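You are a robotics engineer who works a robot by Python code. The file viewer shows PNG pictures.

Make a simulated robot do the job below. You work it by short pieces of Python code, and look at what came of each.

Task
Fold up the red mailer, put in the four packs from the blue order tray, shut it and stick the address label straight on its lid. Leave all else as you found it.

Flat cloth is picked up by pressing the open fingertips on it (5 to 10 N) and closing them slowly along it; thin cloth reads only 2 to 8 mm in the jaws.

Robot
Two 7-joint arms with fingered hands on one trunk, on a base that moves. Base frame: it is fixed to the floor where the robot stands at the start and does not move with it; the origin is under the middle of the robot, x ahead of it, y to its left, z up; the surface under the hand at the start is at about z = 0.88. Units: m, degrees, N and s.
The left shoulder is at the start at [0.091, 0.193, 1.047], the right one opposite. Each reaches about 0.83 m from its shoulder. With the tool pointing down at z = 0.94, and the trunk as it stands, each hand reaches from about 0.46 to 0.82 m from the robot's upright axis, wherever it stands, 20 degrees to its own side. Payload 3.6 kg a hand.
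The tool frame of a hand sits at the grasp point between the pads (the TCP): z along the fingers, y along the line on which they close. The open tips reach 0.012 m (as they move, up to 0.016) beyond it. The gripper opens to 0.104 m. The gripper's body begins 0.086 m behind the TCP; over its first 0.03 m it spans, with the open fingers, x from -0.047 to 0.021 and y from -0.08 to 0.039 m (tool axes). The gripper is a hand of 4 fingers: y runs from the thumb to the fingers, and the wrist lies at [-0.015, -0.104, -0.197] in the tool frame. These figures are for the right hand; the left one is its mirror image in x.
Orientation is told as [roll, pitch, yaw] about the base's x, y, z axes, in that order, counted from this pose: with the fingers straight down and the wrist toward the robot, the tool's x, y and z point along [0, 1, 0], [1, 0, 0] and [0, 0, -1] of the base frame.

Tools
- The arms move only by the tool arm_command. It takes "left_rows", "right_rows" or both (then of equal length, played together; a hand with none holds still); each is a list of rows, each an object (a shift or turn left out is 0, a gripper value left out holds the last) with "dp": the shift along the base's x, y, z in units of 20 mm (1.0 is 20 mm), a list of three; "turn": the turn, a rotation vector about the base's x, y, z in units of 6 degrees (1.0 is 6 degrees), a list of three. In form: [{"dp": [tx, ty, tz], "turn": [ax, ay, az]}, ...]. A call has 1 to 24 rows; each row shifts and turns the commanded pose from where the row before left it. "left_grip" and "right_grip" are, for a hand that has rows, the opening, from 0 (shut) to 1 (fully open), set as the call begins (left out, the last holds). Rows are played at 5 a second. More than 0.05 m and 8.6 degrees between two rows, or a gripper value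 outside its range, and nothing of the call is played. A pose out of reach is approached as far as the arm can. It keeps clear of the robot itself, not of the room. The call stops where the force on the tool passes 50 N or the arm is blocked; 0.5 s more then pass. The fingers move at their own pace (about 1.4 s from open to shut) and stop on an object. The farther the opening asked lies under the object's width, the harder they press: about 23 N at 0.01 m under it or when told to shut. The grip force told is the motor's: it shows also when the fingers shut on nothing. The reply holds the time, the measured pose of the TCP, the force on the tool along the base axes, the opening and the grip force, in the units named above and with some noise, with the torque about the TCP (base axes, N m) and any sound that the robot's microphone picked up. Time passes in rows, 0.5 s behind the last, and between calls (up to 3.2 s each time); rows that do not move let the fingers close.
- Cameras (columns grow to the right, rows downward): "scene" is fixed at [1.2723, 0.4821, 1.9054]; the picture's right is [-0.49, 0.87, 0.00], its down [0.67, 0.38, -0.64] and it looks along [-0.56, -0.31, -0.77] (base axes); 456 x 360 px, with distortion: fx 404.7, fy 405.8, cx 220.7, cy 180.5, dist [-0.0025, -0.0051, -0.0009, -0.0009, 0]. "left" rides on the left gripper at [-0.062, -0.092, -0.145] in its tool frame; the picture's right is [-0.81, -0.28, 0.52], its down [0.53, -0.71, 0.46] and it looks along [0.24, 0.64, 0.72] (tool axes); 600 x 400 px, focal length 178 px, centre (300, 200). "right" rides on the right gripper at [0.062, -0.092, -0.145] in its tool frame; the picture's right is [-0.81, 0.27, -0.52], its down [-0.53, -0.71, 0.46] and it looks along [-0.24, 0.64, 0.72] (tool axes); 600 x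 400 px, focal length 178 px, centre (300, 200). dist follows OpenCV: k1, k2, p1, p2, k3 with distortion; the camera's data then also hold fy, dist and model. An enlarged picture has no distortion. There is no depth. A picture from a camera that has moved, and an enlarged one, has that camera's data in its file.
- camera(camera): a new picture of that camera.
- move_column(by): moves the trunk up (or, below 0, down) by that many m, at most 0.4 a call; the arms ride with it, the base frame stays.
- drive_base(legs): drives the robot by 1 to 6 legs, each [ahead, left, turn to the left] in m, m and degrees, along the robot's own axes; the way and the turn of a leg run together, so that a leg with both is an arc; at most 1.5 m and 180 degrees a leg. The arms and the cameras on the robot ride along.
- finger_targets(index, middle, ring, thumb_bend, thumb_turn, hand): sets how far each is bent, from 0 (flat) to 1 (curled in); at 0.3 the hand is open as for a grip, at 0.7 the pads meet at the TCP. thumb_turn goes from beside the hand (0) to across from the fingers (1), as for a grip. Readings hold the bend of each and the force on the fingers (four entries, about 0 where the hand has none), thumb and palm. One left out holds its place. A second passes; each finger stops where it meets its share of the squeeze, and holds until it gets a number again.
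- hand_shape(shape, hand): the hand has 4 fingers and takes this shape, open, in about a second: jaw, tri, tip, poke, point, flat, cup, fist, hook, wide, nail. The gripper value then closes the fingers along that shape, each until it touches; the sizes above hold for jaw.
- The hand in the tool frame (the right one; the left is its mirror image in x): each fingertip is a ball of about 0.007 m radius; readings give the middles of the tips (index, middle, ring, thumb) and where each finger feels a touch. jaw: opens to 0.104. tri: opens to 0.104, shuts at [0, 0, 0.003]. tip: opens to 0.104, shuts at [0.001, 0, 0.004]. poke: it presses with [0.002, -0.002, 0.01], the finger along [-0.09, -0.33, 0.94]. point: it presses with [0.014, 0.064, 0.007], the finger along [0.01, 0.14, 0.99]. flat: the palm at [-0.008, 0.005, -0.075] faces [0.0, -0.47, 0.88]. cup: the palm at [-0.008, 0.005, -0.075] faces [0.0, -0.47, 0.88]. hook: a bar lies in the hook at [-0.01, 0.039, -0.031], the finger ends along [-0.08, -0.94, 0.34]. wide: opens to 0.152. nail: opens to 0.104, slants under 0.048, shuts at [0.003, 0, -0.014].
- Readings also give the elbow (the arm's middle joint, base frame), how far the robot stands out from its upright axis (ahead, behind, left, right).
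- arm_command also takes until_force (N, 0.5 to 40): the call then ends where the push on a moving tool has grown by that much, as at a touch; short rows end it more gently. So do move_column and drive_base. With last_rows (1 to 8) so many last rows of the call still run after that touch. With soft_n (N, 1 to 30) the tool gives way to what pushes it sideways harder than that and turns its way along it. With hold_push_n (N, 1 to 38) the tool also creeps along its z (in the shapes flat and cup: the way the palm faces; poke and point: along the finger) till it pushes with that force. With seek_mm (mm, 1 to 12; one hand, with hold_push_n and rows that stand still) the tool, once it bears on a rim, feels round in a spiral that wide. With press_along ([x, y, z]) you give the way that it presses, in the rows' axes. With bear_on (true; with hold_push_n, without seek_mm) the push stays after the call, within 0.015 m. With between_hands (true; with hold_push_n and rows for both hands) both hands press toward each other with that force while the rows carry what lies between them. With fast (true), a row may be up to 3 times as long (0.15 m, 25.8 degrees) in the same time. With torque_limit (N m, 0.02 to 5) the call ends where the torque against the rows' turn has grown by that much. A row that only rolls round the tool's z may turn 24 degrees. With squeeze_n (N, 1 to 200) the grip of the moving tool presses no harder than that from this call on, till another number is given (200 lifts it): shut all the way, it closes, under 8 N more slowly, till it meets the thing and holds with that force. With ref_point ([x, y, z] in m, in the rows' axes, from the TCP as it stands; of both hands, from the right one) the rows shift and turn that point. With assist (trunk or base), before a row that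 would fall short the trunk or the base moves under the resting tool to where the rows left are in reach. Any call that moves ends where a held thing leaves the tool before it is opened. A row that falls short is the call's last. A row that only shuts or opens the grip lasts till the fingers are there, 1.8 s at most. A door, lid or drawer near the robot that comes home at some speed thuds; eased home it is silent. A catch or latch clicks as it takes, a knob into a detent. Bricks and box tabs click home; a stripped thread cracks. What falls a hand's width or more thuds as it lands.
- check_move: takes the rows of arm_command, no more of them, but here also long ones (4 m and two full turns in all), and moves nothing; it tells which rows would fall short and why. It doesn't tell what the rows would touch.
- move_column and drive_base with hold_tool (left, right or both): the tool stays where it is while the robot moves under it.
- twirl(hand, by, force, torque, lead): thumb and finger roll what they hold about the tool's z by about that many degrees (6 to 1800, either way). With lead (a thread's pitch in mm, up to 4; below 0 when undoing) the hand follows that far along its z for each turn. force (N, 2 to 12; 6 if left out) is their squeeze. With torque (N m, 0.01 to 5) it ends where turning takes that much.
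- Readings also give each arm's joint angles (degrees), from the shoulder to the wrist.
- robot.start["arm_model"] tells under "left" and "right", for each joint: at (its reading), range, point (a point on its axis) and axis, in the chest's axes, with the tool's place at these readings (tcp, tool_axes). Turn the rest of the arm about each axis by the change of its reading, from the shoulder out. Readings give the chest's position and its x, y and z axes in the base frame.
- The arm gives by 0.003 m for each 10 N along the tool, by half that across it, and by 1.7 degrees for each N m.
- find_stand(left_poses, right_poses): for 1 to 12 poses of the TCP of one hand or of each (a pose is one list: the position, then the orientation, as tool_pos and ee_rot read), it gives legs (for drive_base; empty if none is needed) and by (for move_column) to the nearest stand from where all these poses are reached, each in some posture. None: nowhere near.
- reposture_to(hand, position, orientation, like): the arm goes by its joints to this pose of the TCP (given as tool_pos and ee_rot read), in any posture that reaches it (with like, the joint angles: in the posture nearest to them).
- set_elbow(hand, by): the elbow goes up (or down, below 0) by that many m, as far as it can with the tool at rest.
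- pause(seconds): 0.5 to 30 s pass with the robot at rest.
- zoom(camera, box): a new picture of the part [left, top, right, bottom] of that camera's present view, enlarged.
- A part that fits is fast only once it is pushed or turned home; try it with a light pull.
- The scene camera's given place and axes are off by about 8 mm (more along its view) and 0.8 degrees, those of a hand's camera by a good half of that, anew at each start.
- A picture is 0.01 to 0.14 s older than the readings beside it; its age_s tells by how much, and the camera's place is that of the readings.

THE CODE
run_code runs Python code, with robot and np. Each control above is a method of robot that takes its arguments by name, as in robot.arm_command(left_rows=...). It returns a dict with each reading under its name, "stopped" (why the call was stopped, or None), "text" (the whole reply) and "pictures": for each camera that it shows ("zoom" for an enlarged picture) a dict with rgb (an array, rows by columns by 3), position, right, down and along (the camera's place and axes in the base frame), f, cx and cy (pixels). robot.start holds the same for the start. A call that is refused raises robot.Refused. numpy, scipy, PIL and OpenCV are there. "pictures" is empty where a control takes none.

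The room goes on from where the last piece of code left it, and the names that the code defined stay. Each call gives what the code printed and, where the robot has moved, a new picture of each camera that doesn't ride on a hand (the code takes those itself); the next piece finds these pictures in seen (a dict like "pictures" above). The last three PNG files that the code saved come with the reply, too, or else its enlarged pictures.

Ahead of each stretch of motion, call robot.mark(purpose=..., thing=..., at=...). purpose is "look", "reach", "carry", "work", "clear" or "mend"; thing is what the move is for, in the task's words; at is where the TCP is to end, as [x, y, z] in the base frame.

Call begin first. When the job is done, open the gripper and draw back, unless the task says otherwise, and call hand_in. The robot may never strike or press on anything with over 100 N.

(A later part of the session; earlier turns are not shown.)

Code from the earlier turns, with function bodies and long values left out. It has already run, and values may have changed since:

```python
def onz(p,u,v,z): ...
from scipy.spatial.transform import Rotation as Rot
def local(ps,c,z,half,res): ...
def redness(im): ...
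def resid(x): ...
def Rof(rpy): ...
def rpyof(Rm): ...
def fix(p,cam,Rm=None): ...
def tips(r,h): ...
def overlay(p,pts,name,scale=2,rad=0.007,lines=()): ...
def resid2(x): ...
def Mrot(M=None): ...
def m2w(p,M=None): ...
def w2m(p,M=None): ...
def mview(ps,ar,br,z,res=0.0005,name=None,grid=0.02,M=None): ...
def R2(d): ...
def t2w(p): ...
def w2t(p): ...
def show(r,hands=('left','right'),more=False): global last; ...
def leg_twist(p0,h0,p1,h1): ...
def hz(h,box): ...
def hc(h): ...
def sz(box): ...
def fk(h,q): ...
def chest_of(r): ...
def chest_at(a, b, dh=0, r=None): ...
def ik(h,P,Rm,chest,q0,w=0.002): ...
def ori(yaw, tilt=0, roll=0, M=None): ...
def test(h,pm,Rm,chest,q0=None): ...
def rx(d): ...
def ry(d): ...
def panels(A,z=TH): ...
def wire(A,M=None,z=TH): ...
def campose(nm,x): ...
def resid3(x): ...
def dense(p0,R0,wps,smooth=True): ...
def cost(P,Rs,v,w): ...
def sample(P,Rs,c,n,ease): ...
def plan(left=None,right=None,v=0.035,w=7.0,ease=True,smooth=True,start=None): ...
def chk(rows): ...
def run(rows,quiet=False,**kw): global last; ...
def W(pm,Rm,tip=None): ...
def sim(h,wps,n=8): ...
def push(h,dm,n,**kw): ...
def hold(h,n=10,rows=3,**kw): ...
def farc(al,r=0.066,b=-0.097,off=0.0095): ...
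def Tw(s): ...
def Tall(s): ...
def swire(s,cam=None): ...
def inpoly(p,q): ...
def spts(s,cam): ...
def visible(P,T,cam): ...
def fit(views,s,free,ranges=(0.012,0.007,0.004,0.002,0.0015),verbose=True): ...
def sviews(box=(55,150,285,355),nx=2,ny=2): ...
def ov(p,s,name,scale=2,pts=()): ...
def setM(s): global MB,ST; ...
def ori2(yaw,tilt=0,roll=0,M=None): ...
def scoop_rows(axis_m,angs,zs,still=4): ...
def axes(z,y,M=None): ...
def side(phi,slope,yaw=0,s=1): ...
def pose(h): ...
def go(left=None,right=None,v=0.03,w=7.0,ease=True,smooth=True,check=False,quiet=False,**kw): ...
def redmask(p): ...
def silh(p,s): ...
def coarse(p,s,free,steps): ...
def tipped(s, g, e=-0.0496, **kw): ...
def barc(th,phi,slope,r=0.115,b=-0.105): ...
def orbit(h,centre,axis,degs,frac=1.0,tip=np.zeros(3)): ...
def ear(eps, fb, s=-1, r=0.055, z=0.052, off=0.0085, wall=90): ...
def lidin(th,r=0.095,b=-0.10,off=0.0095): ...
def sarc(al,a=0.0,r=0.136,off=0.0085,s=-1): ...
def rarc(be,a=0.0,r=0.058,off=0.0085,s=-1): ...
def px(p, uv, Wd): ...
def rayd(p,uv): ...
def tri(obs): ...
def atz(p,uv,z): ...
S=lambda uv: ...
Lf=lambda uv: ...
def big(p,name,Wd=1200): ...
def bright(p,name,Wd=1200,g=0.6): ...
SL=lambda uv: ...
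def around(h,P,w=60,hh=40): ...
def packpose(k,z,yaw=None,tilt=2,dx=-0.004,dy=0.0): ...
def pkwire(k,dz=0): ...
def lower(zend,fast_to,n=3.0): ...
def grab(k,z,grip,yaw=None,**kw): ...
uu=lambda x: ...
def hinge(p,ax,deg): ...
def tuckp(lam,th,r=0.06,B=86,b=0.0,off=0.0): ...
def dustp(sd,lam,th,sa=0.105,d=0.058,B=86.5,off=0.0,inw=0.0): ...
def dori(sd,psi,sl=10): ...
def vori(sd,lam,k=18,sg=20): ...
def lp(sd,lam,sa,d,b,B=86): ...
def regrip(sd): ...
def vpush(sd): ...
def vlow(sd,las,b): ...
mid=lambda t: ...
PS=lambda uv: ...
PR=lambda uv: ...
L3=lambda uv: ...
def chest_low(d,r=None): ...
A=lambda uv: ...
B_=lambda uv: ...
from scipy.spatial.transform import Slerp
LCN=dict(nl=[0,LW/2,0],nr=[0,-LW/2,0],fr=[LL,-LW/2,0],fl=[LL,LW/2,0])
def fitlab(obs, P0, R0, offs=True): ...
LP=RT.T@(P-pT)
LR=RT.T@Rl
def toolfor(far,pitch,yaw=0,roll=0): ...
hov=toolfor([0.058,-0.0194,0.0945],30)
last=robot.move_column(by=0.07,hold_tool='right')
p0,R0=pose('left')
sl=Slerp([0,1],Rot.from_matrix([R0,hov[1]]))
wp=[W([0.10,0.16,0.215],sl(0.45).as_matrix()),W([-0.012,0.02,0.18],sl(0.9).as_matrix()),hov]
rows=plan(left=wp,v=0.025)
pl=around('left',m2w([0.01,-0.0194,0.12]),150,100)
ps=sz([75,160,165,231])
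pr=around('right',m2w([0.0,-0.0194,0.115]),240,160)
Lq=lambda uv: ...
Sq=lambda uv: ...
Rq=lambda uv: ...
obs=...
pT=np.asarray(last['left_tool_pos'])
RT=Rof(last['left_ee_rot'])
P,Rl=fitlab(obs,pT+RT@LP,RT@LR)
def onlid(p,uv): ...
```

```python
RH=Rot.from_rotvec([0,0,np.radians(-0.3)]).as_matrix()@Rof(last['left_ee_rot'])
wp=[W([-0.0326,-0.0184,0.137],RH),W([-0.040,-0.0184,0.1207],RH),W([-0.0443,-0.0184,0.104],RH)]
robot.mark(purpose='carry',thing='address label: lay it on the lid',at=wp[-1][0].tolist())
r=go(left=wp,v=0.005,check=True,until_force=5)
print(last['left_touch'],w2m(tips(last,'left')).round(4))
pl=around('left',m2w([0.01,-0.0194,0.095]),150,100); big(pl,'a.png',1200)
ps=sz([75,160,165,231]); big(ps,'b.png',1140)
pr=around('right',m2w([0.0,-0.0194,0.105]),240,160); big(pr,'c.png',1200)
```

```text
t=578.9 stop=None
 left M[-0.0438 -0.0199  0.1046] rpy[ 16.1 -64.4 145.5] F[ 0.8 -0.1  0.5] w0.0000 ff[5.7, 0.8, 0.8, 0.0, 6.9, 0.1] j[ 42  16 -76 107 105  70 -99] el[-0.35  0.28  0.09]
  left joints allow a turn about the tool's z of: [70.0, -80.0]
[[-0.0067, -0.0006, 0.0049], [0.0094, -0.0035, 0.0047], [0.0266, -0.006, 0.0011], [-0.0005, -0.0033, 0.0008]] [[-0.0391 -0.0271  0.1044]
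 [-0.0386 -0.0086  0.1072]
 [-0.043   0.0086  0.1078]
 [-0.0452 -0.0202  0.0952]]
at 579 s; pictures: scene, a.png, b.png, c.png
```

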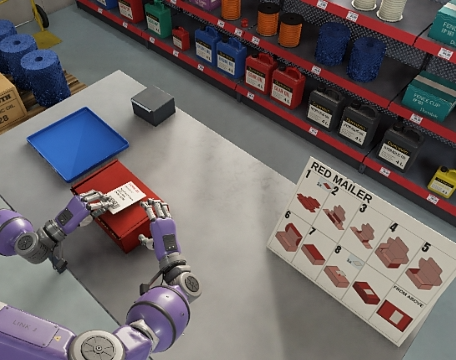

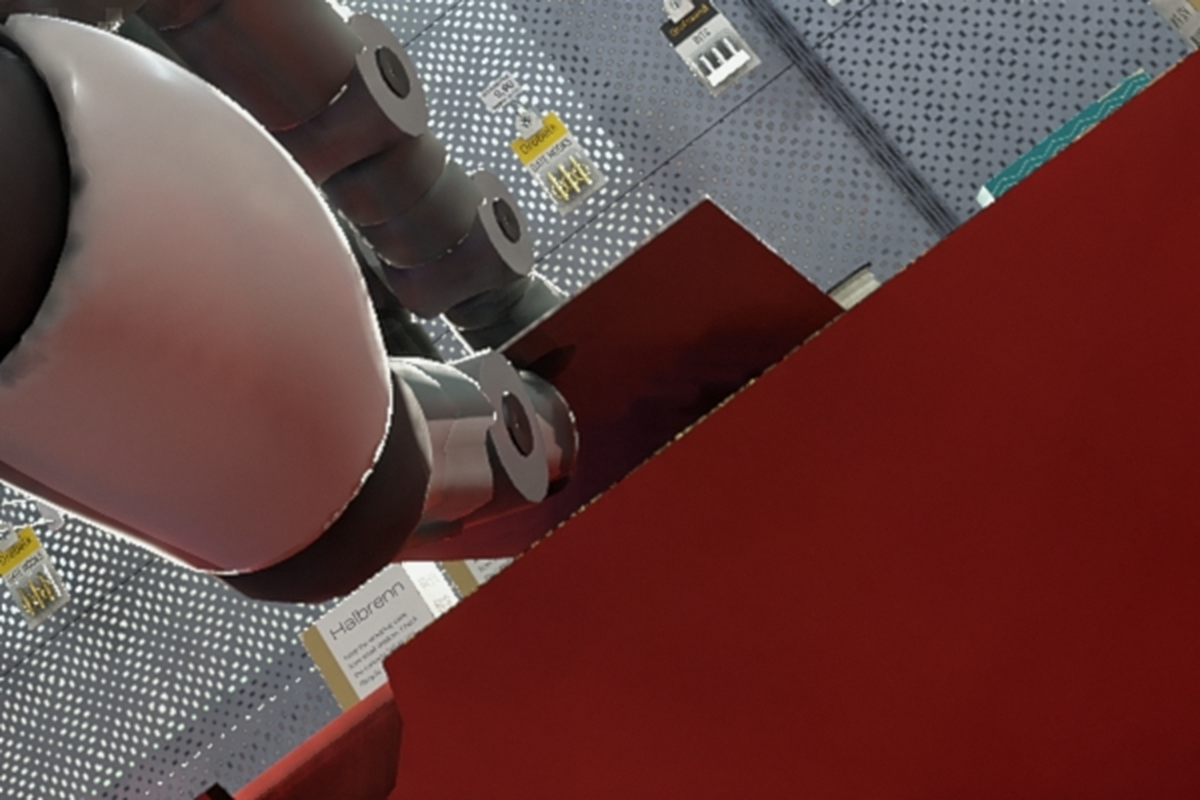

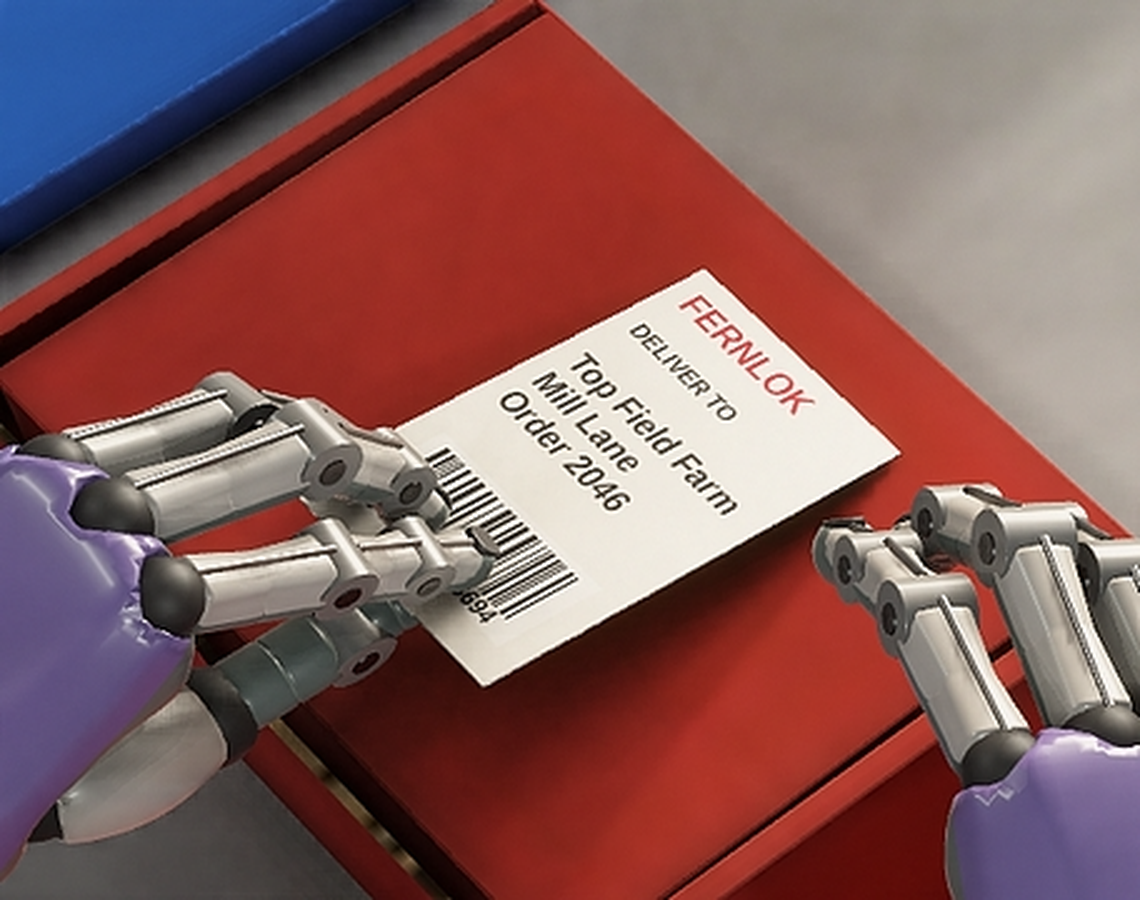

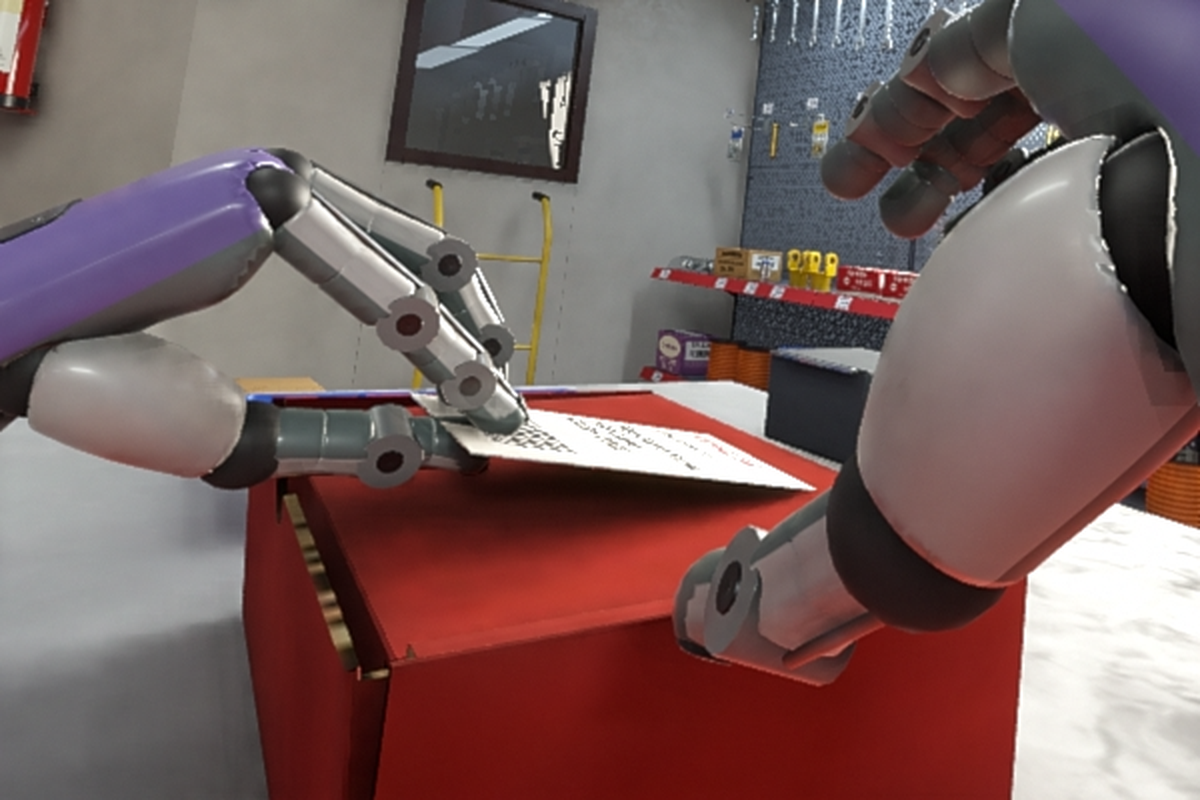

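```python
obs=[('nr',Lq((707,195)),1),('nr',Sq((484,687)),1),('fr',Sq((901,453)),1),('fl',Sq((703,268)),1),('nr',Rq((472,455)),.5),('fr',Rq((816,489)),.5),('nl',Rq((412,393)),.5),('fl',Rq((716,435)),.3)]
P,Rl=fitlab(obs,m2w([-0.055,-0.019,0.103]),Mrot()@Rot.from_euler('y',10,degrees=True).as_matrix())
print('origin',w2m(P).round(4),'ypr',Rot.from_matrix(Mrot().T@Rl).as_euler('ZYX',degrees=True).round(1))
for k,c in LCN.items(): print(k,w2m(P+Rl@c).round(4))
a,b=[onlid(*Sq(u)) for u in ((703,268),(901,453))]; d=b-a; print('far edge on lid',a.round(4),b.round(4),round(np.degrees(np.arctan2(d[1],d[0])),2),np.linalg.norm(d))
print(w2m(pl['position']))
```

```text
res mm [-0.2  0.4  0.9 -0.1  0.9 -0.1  0.9 -0.  -1.2 -0.7 -1.2 -0.2 -1.4 -0.5 -1.8 -0.3]
origin [-0.0535 -0.019   0.1028] ypr [0.6 9.5 1.5]
nl [-0.0537  0.019   0.1038]
nr [-0.0532 -0.057   0.1018]
fr [ 0.0592 -0.0558  0.083 ]
fl [0.0587 0.0202 0.085 ]
far edge on lid [0.059  0.0227 0.0826] [ 0.0587 -0.055   0.0826] -90.17 0.07761864683816601
[-0.21540676 -0.07022966  0.0767764 ]
at 579 s; pictures: none, as the robot has not moved
```

```python
RP=ori(80,0)
wr=[W([0.022,-0.10,0.145],Slerp([0,1],Rot.from_matrix([pose('right')[1],RP]))(0.6).as_matrix()),W([0.042,-0.026,0.122],RP),W([0.043,-0.018,0.106],RP)]
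sim('right',wr,n=4)
robot.mark(purpose='reach',thing='address label: pin its far end',at=m2w([0.043,-0.018,0.097]).tolist())
r=go(right=wr,v=0.022,w=7.5,check=True,right_grip=0.2)
print(w2m(tips(last,'right')).round(4))
r=push('right',[0,0,-0.012],6,until_force=2.5)
print(w2m(tips(last,'right')).round(4),last['right_touch'])
pr=around('right',m2w([0.0,-0.0194,0.09]),240,160); big(pr,'c.png',1200)
pl=around('left',m2w([0.01,-0.0194,0.095]),150,100); big(pl,'a.png',1200)
```

```text
[-0.02  -0.159  0.144] [ 79  66 -92  81  23  61  73] 0.000 0.0 el [-0.31 -0.43  0.29] wr [-0.07 -0.38  0.14]
[ 0.    -0.14   0.145] [ 93  64 -98  82   4  52  85] 0.000 0.0 el [-0.29 -0.43  0.32] wr [-0.03 -0.35  0.2 ]
[ 0.018 -0.109  0.145] [ 108   58 -107   84  -14   46   99] 0.000 0.0 el [-0.25 -0.41  0.36] wr [ 0.   -0.3   0.26]
[ 0.033 -0.065  0.139] [ 120   45 -119   83  -29   41  112] 0.000 0.0 el [-0.21 -0.36  0.4 ] wr [ 0.03 -0.21  0.31]
[ 0.043 -0.018  0.106] [ 123   30 -126   79  -36   38  121] 0.000 0.0 el [-0.17 -0.29  0.42] wr [ 0.04 -0.12  0.3 ]
t=581.7 stop=None
 right M[ 0.0428 -0.0175  0.1043] rpy[   0.     0.1 -117. ] F[-0.2  0.2  1.4] w0.0198 ff[0.0, 0.1, 0.0, 0.0, 0.0, 0.1] j[ 121   30 -124   78  -40   40  123] el[-0.17 -0.29  0.41]
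  right joints allow a turn about the tool's z of: [20.0, -60.0]
[[ 0.0399  0.0001  0.1005]
 [ 0.0567 -0.0012  0.0998]
 [ 0.073  -0.0045  0.104 ]
 [ 0.0398 -0.0347  0.1015]]
t=583.3 stop=stopped in row 5 (right hand): the force on the tool changed by as much as was asked; the commanded pose now lies on the row's line, as far along as the tool got
 right M[ 0.0426 -0.0181  0.099 ] rpy[  -0.1    0.1 -117. ] F[ 0.5 -0.8  1.5] w0.0198 ff[0.1, 0.1, 0.1, 0.0, 0.5, 0.0] j[ 121   30 -124   78  -40   39  123] el[-0.17 -0.29  0.41]
  right joints allow a turn about the tool's z of: [30.0, -60.0] | stopped in row 5 (right hand): the force on the tool changed by as much as was asked; the commanded pose now lies on the row's line, as far along as the tool got
[[ 0.0397 -0.0005  0.0952]
 [ 0.0565 -0.0018  0.0945]
 [ 0.0727 -0.0051  0.0987]
 [ 0.0396 -0.0352  0.0962]] [None, None, None, [0.004, -0.0213, 0.0124]]
at 583 s; pictures: scene, c.png, a.png
```

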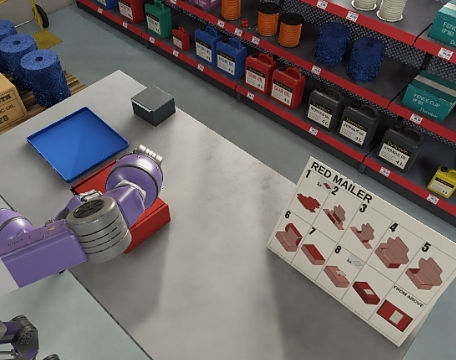

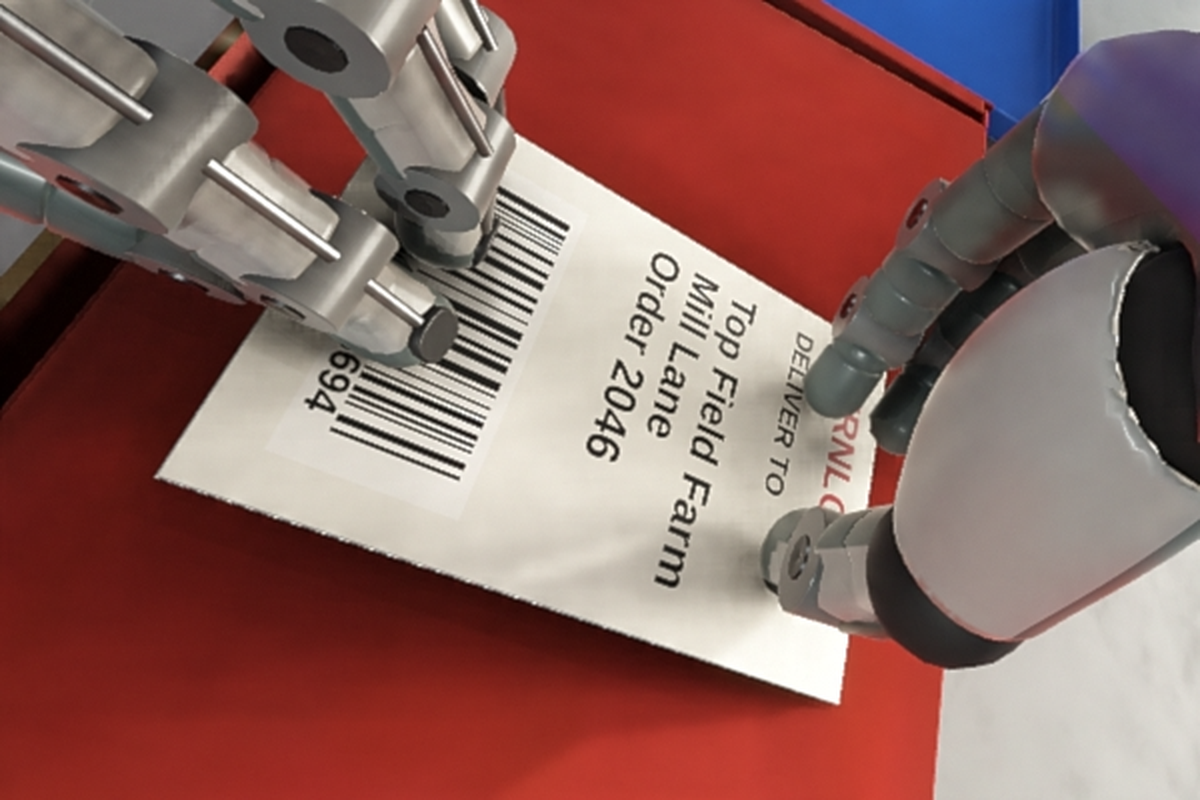

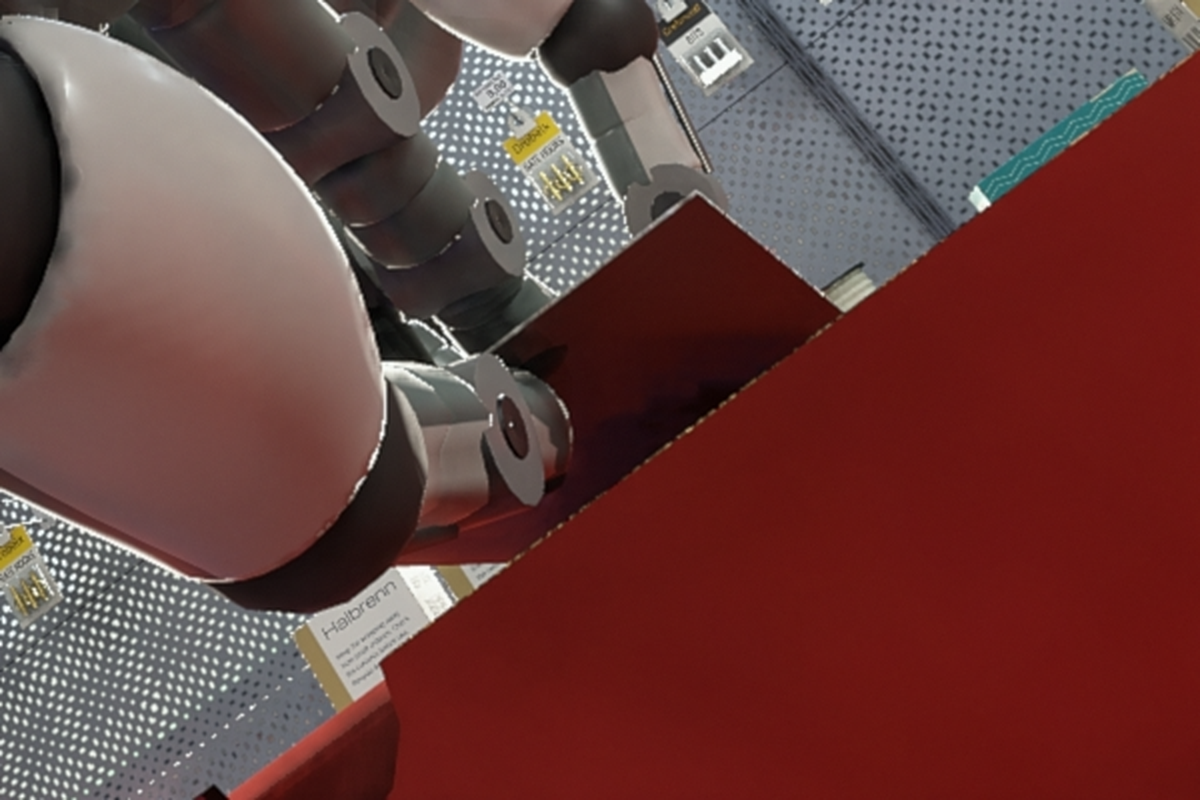

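```python
robot.mark(purpose='work',thing='address label: pin its far end',at=m2w([0.043,-0.018,0.095]).tolist())
r=hold('right',5,rows=3,press_along=[0,0,-1])
print(w2m(tips(last,'right')).round(4),last['right_touch'])
pr=around('right',m2w([0.0,-0.0194,0.09]),240,160); big(pr,'c.png',1200)
```

```text
t=584.0 stop=None
 right M[ 0.0442 -0.0183  0.0994] rpy[  -0.1    0.  -117.1] F[-0.8  0.8  6.6] w0.0206 ff[1.1, 0.0, 0.1, 0.0, 4.1, 0.1] j[ 120   30 -123   78  -40   39  122] el[-0.17 -0.29  0.41]
  right joints allow a turn about the tool's z of: [30.0, -60.0]
[[ 0.0413 -0.0007  0.0956]
 [ 0.0581 -0.0021  0.0949]
 [ 0.0744 -0.0054  0.0992]
 [ 0.0412 -0.0355  0.0965]] [[0.0101, 0.0178, 0.0122], None, None, [0.0042, -0.0212, 0.0123]]
at 584 s; pictures: scene, c.png
```

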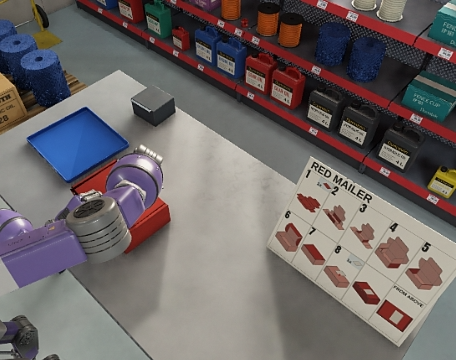

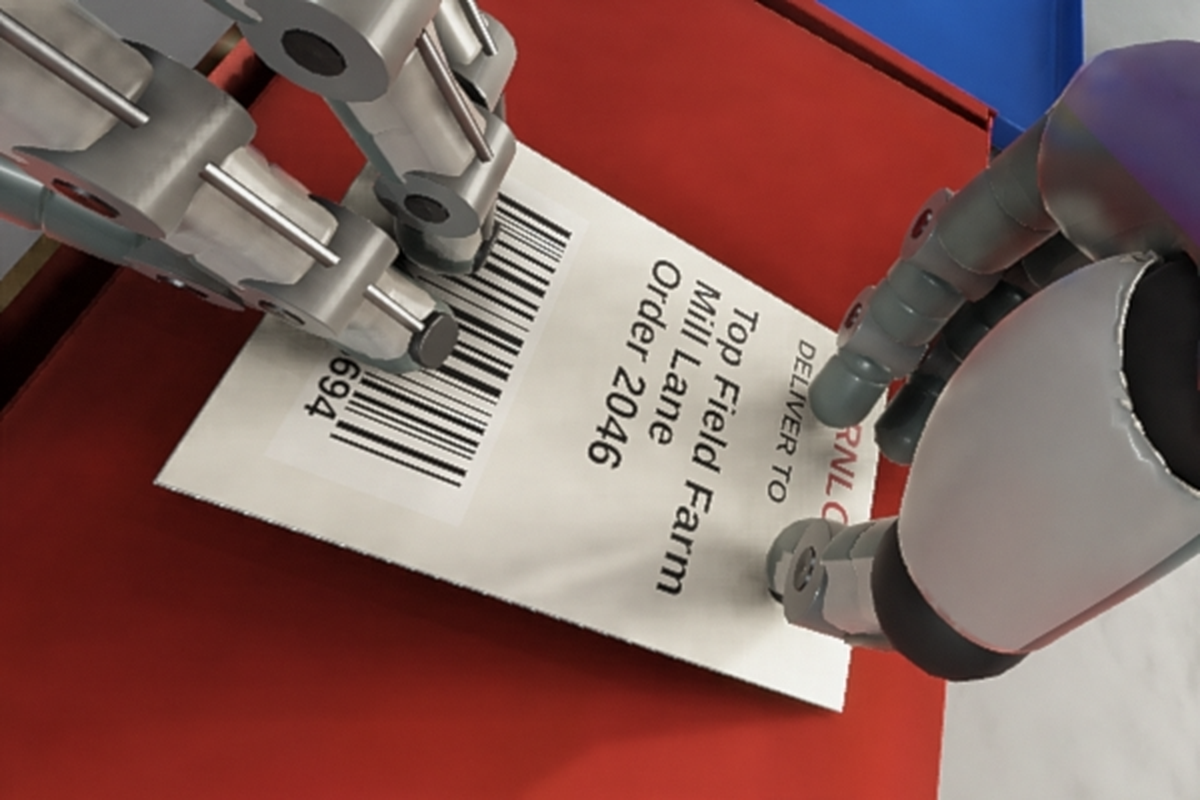

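```python
mL=w2m(last['left_tool_pos']); RH=Rof(last['left_ee_rot'])
robot.mark(purpose='clear',thing='address label: draw the thumb out',at=m2w(mL+[-0.045,0,0.012]).tolist())
def rowsM(ds): return [{'dp':(Mrot()@np.asarray(d,float)/0.02).tolist()} for d in ds]
rows=rowsM([[0,0,0],[0,0,0]]+[[-0.003,0,0]]*7+[[-0.005,0,0.002],[-0.007,0,0.004],[-0.007,0,0.004],[-0.005,0,0.003]])
r=show(robot.arm_command(left_rows=rows,left_grip=0.10))
print(w2m(tips(last,'right')).round(4),last['right_touch'])
pr=around('right',m2w([0.0,-0.0194,0.085]),240,160); big(pr,'c.png',1200)
pl=around('left',m2w([0.01,-0.0194,0.095]),150,100); big(pl,'a.png',1200)
```

```text
t=588.0 stop=None
 left M[-0.0885 -0.0192  0.1177] rpy[ 16.2 -64.2 145.6] F[ 0.2 -0.6  0.2] w0.0085 ff[0.0, 0.0, 0.1, 0.0, 0.0, 0.0] j[  38   17  -78  114  102   74 -105] el[-0.37  0.29  0.08]
 right M[ 0.0436 -0.0187  0.0952] rpy[  -0.2   -0.1 -117. ] F[ 1.2 -0.1  5.2] w0.0202 ff[0.0, 2.2, 0.1, 0.0, 2.7, 0.1] j[ 120   30 -123   78  -40   39  122] el[-0.17 -0.29  0.4 ]
  left joints allow a turn about the tool's z of: [80.0, -70.0]
[[ 0.0407 -0.0011  0.0914]
 [ 0.0575 -0.0037  0.0908]
 [ 0.0738 -0.0058  0.0951]
 [ 0.0406 -0.0359  0.0923]] [None, [-0.0109, 0.0145, 0.0123], None, [0.0031, -0.02, 0.0123]]
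at 588 s; pictures: scene, c.png, a.png
```

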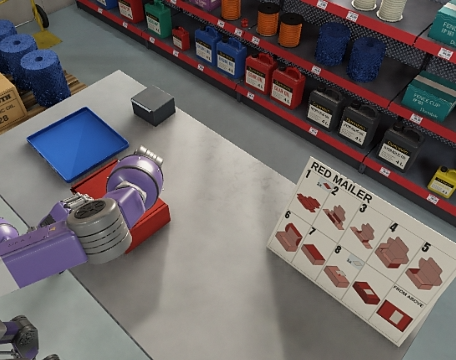

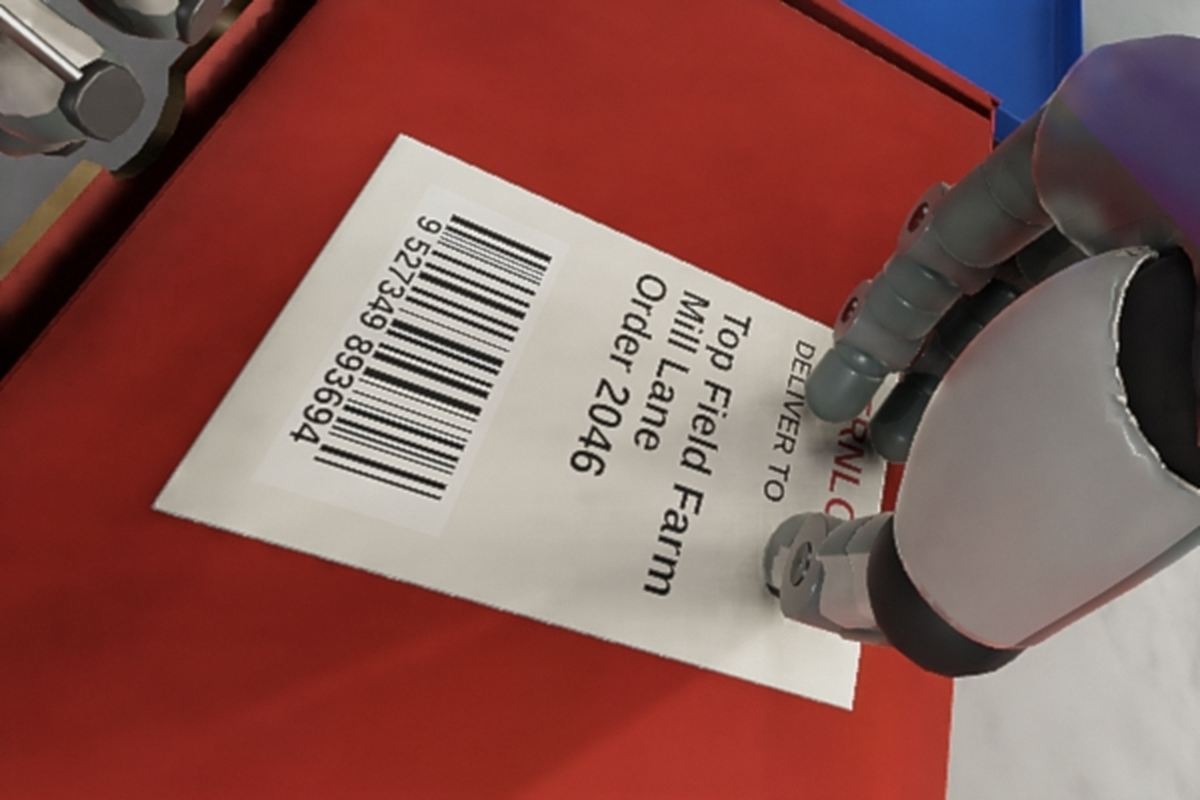

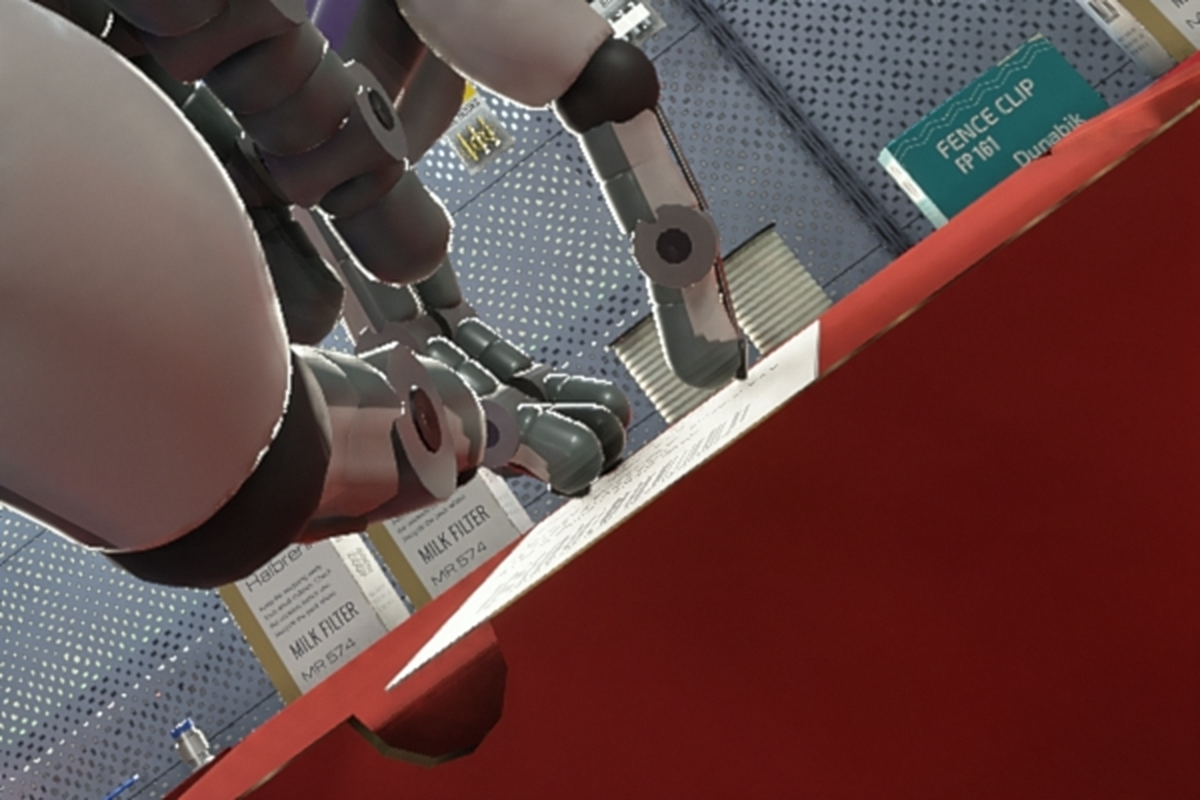

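```python
Rq=lambda uv:(pr,px(pr,uv,1200))
for nm,pts in dict(lab_right=[(152,508),(852,709)],lab_near=[(152,508),(401,133)],lab_left=[(401,133),(832,327)],lid_front=[(2,380),(316,2)],lid_left=[(780,2),(990,120)],lid_back=[(993,125),(947,798)]).items():
    a,b=[onlid(*Rq(u)) for u in pts]; d=b-a; print(nm,a.round(4),b.round(4),round(np.degrees(np.arctan2(d[1],d[0])),2),round(np.linalg.norm(d),4))
```

```text
lab_right [-0.0533 -0.0564  0.0781] [ 0.0616 -0.0577  0.0827] -0.69 0.115
lab_near [-0.0533 -0.0564  0.0781] [-0.0526  0.0212  0.0781] 89.48 0.0776
lab_left [-0.0526  0.0212  0.0781] [0.0436 0.0197 0.082 ] -0.89 0.0963
lid_front [-0.0778 -0.0454  0.0771] [-0.078   0.0423  0.0771] 90.13 0.0877
lid_left [0.0097 0.1154 0.0806] [0.0823 0.1154 0.0835] 0.0 0.0726
lid_back [0.0835 0.114  0.0835] [ 0.0837 -0.0682  0.0836] -89.94 0.1822
at 588 s; pictures: none, as the robot has not moved
```

```python
RLe=ori(-20,58)
wl=[W([-0.10,0.03,0.15],Slerp([0,1],Rot.from_matrix([pose('left')[1],RLe]))(0.2).as_matrix()),W([-0.08,0.22,0.19],RLe)]
sim('left',wl,n=4)
robot.mark(purpose='clear',thing='red mailer',at=wl[-1][0].tolist())
r=go(left=wl,v=0.035,check=True,left_grip=1.0)
robot.mark(purpose='work',thing='address label: press it on',at=m2w([-0.036,-0.018,0.092]).tolist())
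rows=rowsM([[0,0,0]]*4+[[-0.008,0,-0.0003]]*10+[[0,0,0]]*2)
chk({'right_rows':rows})
r=show(robot.arm_command(right_rows=rows,hold_push_n=13,press_along=[0,0,-1]),['right'])
print(w2m(tips(last,'right')).round(4),last['right_touch'])
pr=around('right',m2w([0.0,-0.0194,0.085]),240,160); big(pr,'c.png',1200)
```

```text
[-0.088 -0.019  0.118] [  38   17  -78  114  102   74 -105] 0.000 0.0 el [-0.37  0.29  0.08] wr [-0.31  0.01  0.11]
[-0.1    0.033  0.151] [  38   30  -76  130  110   71 -107] 0.000 0.0 el [-0.38  0.35  0.1 ] wr [-0.32  0.07  0.15]
[-0.099  0.091  0.17 ] [  40   46  -71  140  119   65 -101] 0.000 0.0 el [-0.39  0.43  0.15] wr [-0.32  0.15  0.17]
[-0.094  0.153  0.184] [ 41  64 -65 144 123  56 -85] 0.000 0.0 el [-0.42  0.49  0.23] wr [-0.3   0.23  0.19]
[-0.08  0.22  0.19] [ 41  82 -61 139 117  43 -58] 0.000 0.0 el [-0.45  0.52  0.31] wr [-0.28  0.31  0.21]
t=590.5 stop=None
 left M[-0.0819  0.2214  0.1904] rpy[ -0.1 -58.3 142.6] F[ 0.6 -0.3  0.1] w0.0977 ff[0.1, 0.1, 0.0, 0.1, 0.0, 0.0] j[ 40  82 -60 138 115  43 -56] el[-0.45  0.52  0.31]
  left joints allow a turn about the tool's z of: [40.0, -20.0]
Traceback (most recent call last):
  File "code175", line 8, in <module>
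    chk({'right_rows':rows})
    ~~~^^^^^^^^^^^^^^^^^^^^^
  File "code25", line 38, in chk
    r=robot.check_move(**{a:merge(b) for a,b in rows.items()}); print('check(%d rows):'%n,r['text']); return r
                            ~~~~~^^^
  File "code25", line 35, in merge
    for r in rs[i:i+k]: Rm=Rot.from_rotvec(np.radians(6*np.array(r['turn'])))*Rm
                                                                 ~^^^^^^^^
KeyError: 'turn'
at 591 s; pictures: scene
```

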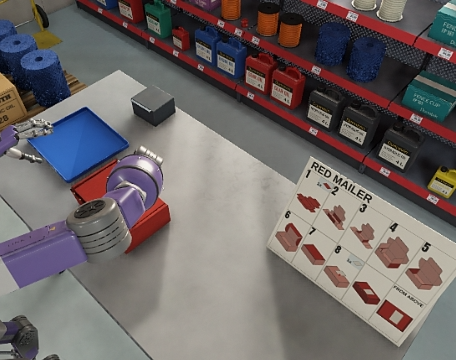

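```python
print(robot.check_move(right_rows=rows)['text'])
r=show(robot.arm_command(right_rows=rows,hold_push_n=13,press_along=[0,0,-1]),['right'])
print(w2m(tips(last,'right')).round(4),last['right_touch'])
pr=around('right',m2w([0.0,-0.0194,0.085]),240,160); big(pr,'c.png',1200)
```

```text
every row is in reach
right fingertips at the last pose, as now bent (base frame): [[0.816, -0.147, 0.966], [0.801, -0.14, 0.966], [0.787, -0.132, 0.97], [0.827, -0.113, 0.967]]
t=596.6 stop=None
 right M[-0.0351 -0.0186  0.0903] rpy[  -0.1    0.1 -117.2] F[ 1.6 -0.2  9.4] w0.0226 ff[0.0, 5.3, 0.0, 0.0, 4.6, 0.1] j[ 129   35 -134  101  -46   25  133] el[-0.19 -0.32  0.44]
  right joints allow a turn about the tool's z of: [10.0, -330.0]
[[-0.0388 -0.0039  0.089 ]
 [-0.0224 -0.0049  0.0871]
 [-0.0049 -0.0057  0.09  ]
 [-0.0382 -0.0319  0.0895]] [None, [-0.0125, 0.0134, 0.0099], None, [0.0047, -0.0164, 0.0104]]
at 597 s; pictures: scene, c.png
```

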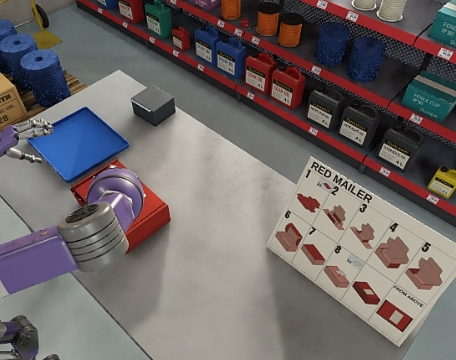

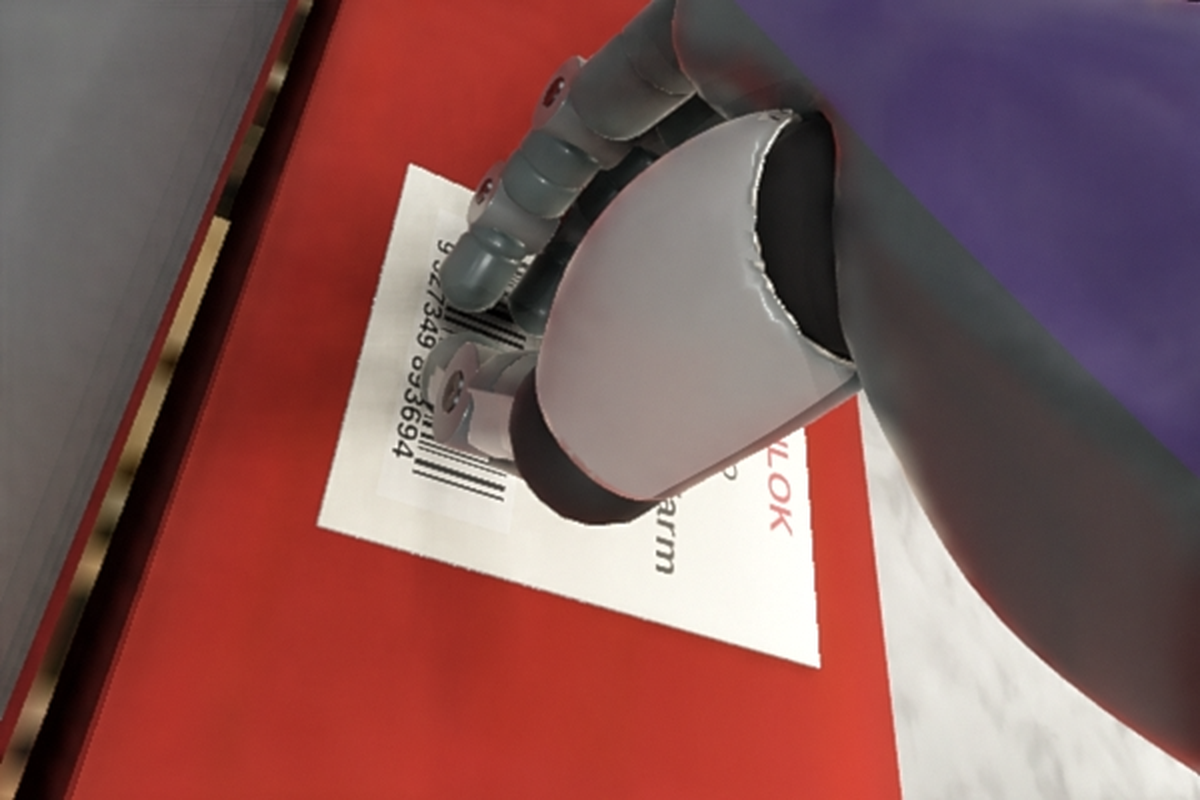

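```python
robot.mark(purpose='work',thing='address label: press its edges on',at=m2w([0.043,-0.018,0.094]).tolist())
rows=rowsM([[0,0,0]]*2+[[0.0087,0,0.0003]]*9+[[0,0,0]])
r=show(robot.arm_command(right_rows=rows,right_grip=0.42,hold_push_n=10,press_along=[0,0,-1]),['right'])
print(w2m(tips(last,'right')).round(4),last['right_touch'])
pr=around('right',m2w([0.0,-0.0194,0.085]),240,160); big(pr,'c.png',1200)
RRe=ori(45,30)
wr=[W([0.043,-0.022,0.125],RP),W([0.0,-0.16,0.19],Slerp([0,1],Rot.from_matrix([RP,RRe]))(0.6).as_matrix()),W([-0.03,-0.30,0.19],RRe)]
sim('right',wr,n=4); chk(plan(right=wr))
```

```text
t=601.0 stop=None
 right M[ 0.0417 -0.0162  0.094 ] rpy[   0.    -0.3 -117. ] F[-2.8  0.3  9.7] w0.0448 ff[0.2, 6.5, 0.0, 0.0, 3.9, 0.1] j[ 120   30 -123   78  -40   38  122] el[-0.17 -0.29  0.41]
  right joints allow a turn about the tool's z of: [30.0, -60.0]
[[ 0.0406  0.0125  0.0905]
 [ 0.0575  0.0113  0.0902]
 [ 0.073   0.007   0.0949]
 [ 0.0364 -0.0471  0.0912]] [None, [-0.0138, 0.0279, 0.0117], None, [0.0042, -0.0349, 0.0121]]
[ 0.042 -0.016  0.091] [ 120   30 -124   78  -40   38  122] 0.000 0.0 el [-0.17 -0.29  0.4 ] wr [ 0.04 -0.12  0.29]
[ 0.036 -0.05   0.155] [ 129   40 -125   89  -40   35  128] 0.000 0.0 el [-0.2  -0.34  0.44] wr [ 0.01 -0.17  0.34]
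[ 0.007 -0.135  0.188] [ 137   63 -129  104  -44   28  129] 0.000 0.0 el [-0.29 -0.43  0.43] wr [-0.06 -0.27  0.35]
[-0.013 -0.216  0.19 ] [ 138   81 -129  108  -43   29  123] 0.000 0.0 el [-0.37 -0.47  0.39] wr [-0.11 -0.36  0.33]
[-0.03 -0.3   0.19] [ 139   95 -128  104  -34   34  111] 0.000 0.0 el [-0.44 -0.48  0.35] wr [-0.15 -0.44  0.31]
check(11 rows): every row is in reach
right fingertips at the last pose, as now bent (base frame): [[0.876, 0.127, 1.08], [0.868, 0.142, 1.08], [0.862, 0.157, 1.084], [0.919, 0.156, 1.052]]
at 603 s; pictures: scene, c.png
```

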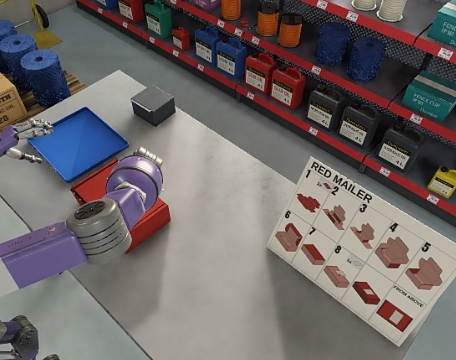

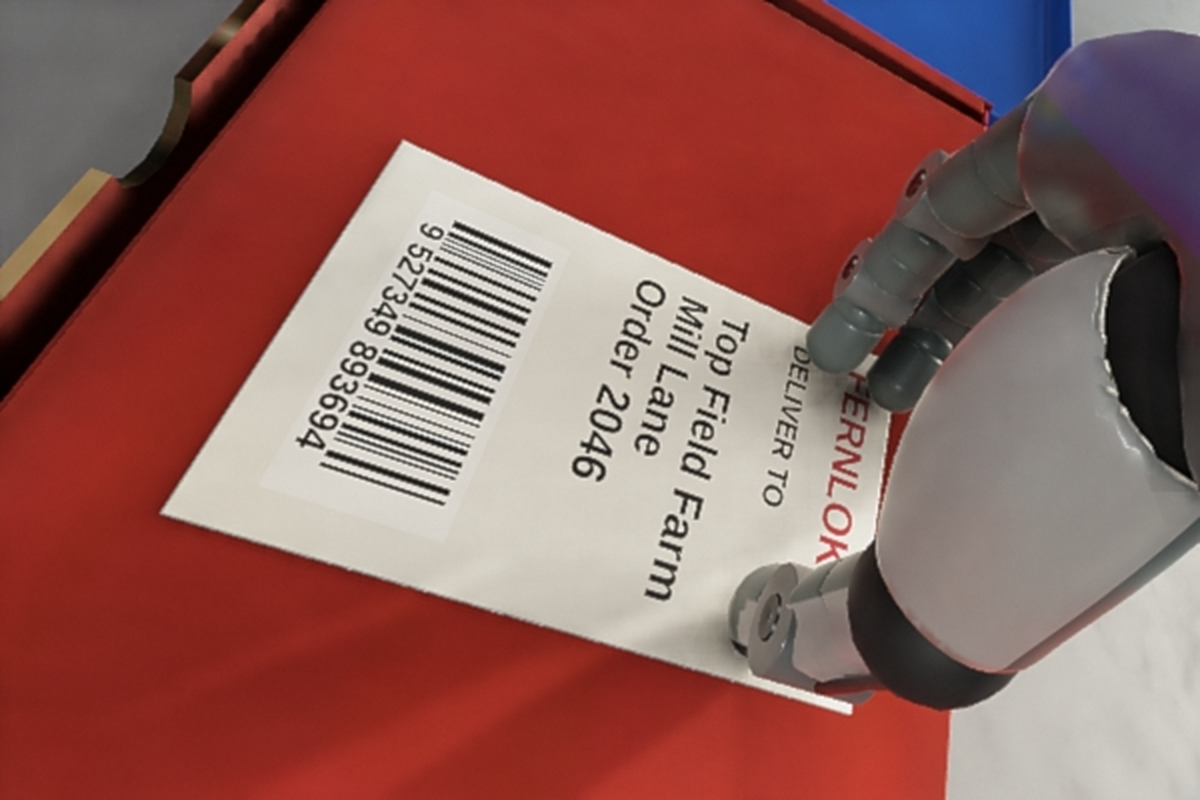

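```python
robot.mark(purpose='clear',thing='red mailer',at=wr[-1][0].tolist())
r=go(right=wr[:1],v=0.015,ease=False)
r=go(right=wr[1:],v=0.035,right_grip=1.0)
ps=sz([60,145,185,260]); big(ps,'a.png',1140)
pr=around('right',m2w([0.0,0,0.06]),240,160); big(pr,'c.png',1200)
pl=around('left',m2w([0.0,0,0.06]),330,220); big(pl,'b.png',1200)
```

```text
t=604.5 stop=None
 right M[ 0.0424 -0.0237  0.124 ] rpy[   0.     0.  -117.1] F[ 0.8 -0.3 -0.1] w0.0436 ff[0.1, 0.0, 0.1, 0.0, 0.0, 0.1] j[ 124   32 -123   80  -39   41  124] el[-0.17 -0.3   0.42]
  right joints allow a turn about the tool's z of: [30.0, -60.0]
t=607.1 stop=None
 right M[-0.0299 -0.2991  0.1881] rpy[   0.1  -30.  -152.3] F[-0.7  0.3  0.6] w0.1032 ff[0.0, 0.0, 0.0, 0.1, 0.0, 0.0] j[ 134   95 -124  105  -33   34  110] el[-0.44 -0.48  0.35]
  right joints allow a turn about the tool's z of: [10.0, -320.0]
Traceback (most recent call last):
  File "code178", line 6, in <module>
    pl=around('left',m2w([0.0,0,0.06]),330,220); big(pl,'b.png',1200)
  File "code111", line 6, in around
    return hz(h,[int(uv[0]-w/2),int(uv[1]-hh/2),int(uv[0]+w/2),int(uv[1]+hh/2)])
  File "code19", line 2, in hz
    def hz(h,box): return fix(zoom(box,h),h,Rof(last[h+'_ee_rot']))
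                              ~~~~^^^^^^^
  File "code4", line 39, in zoom
    return robot.zoom(camera=cam, box=list(box))['pictures']['zoom']
           ~~~~~~~~~~^^^^^^^^^^^^^^^^^^^^^^^^^^^
Refused: 642 is not a number from 0 to 600
at 609 s; pictures: scene, a.png, c.png
```

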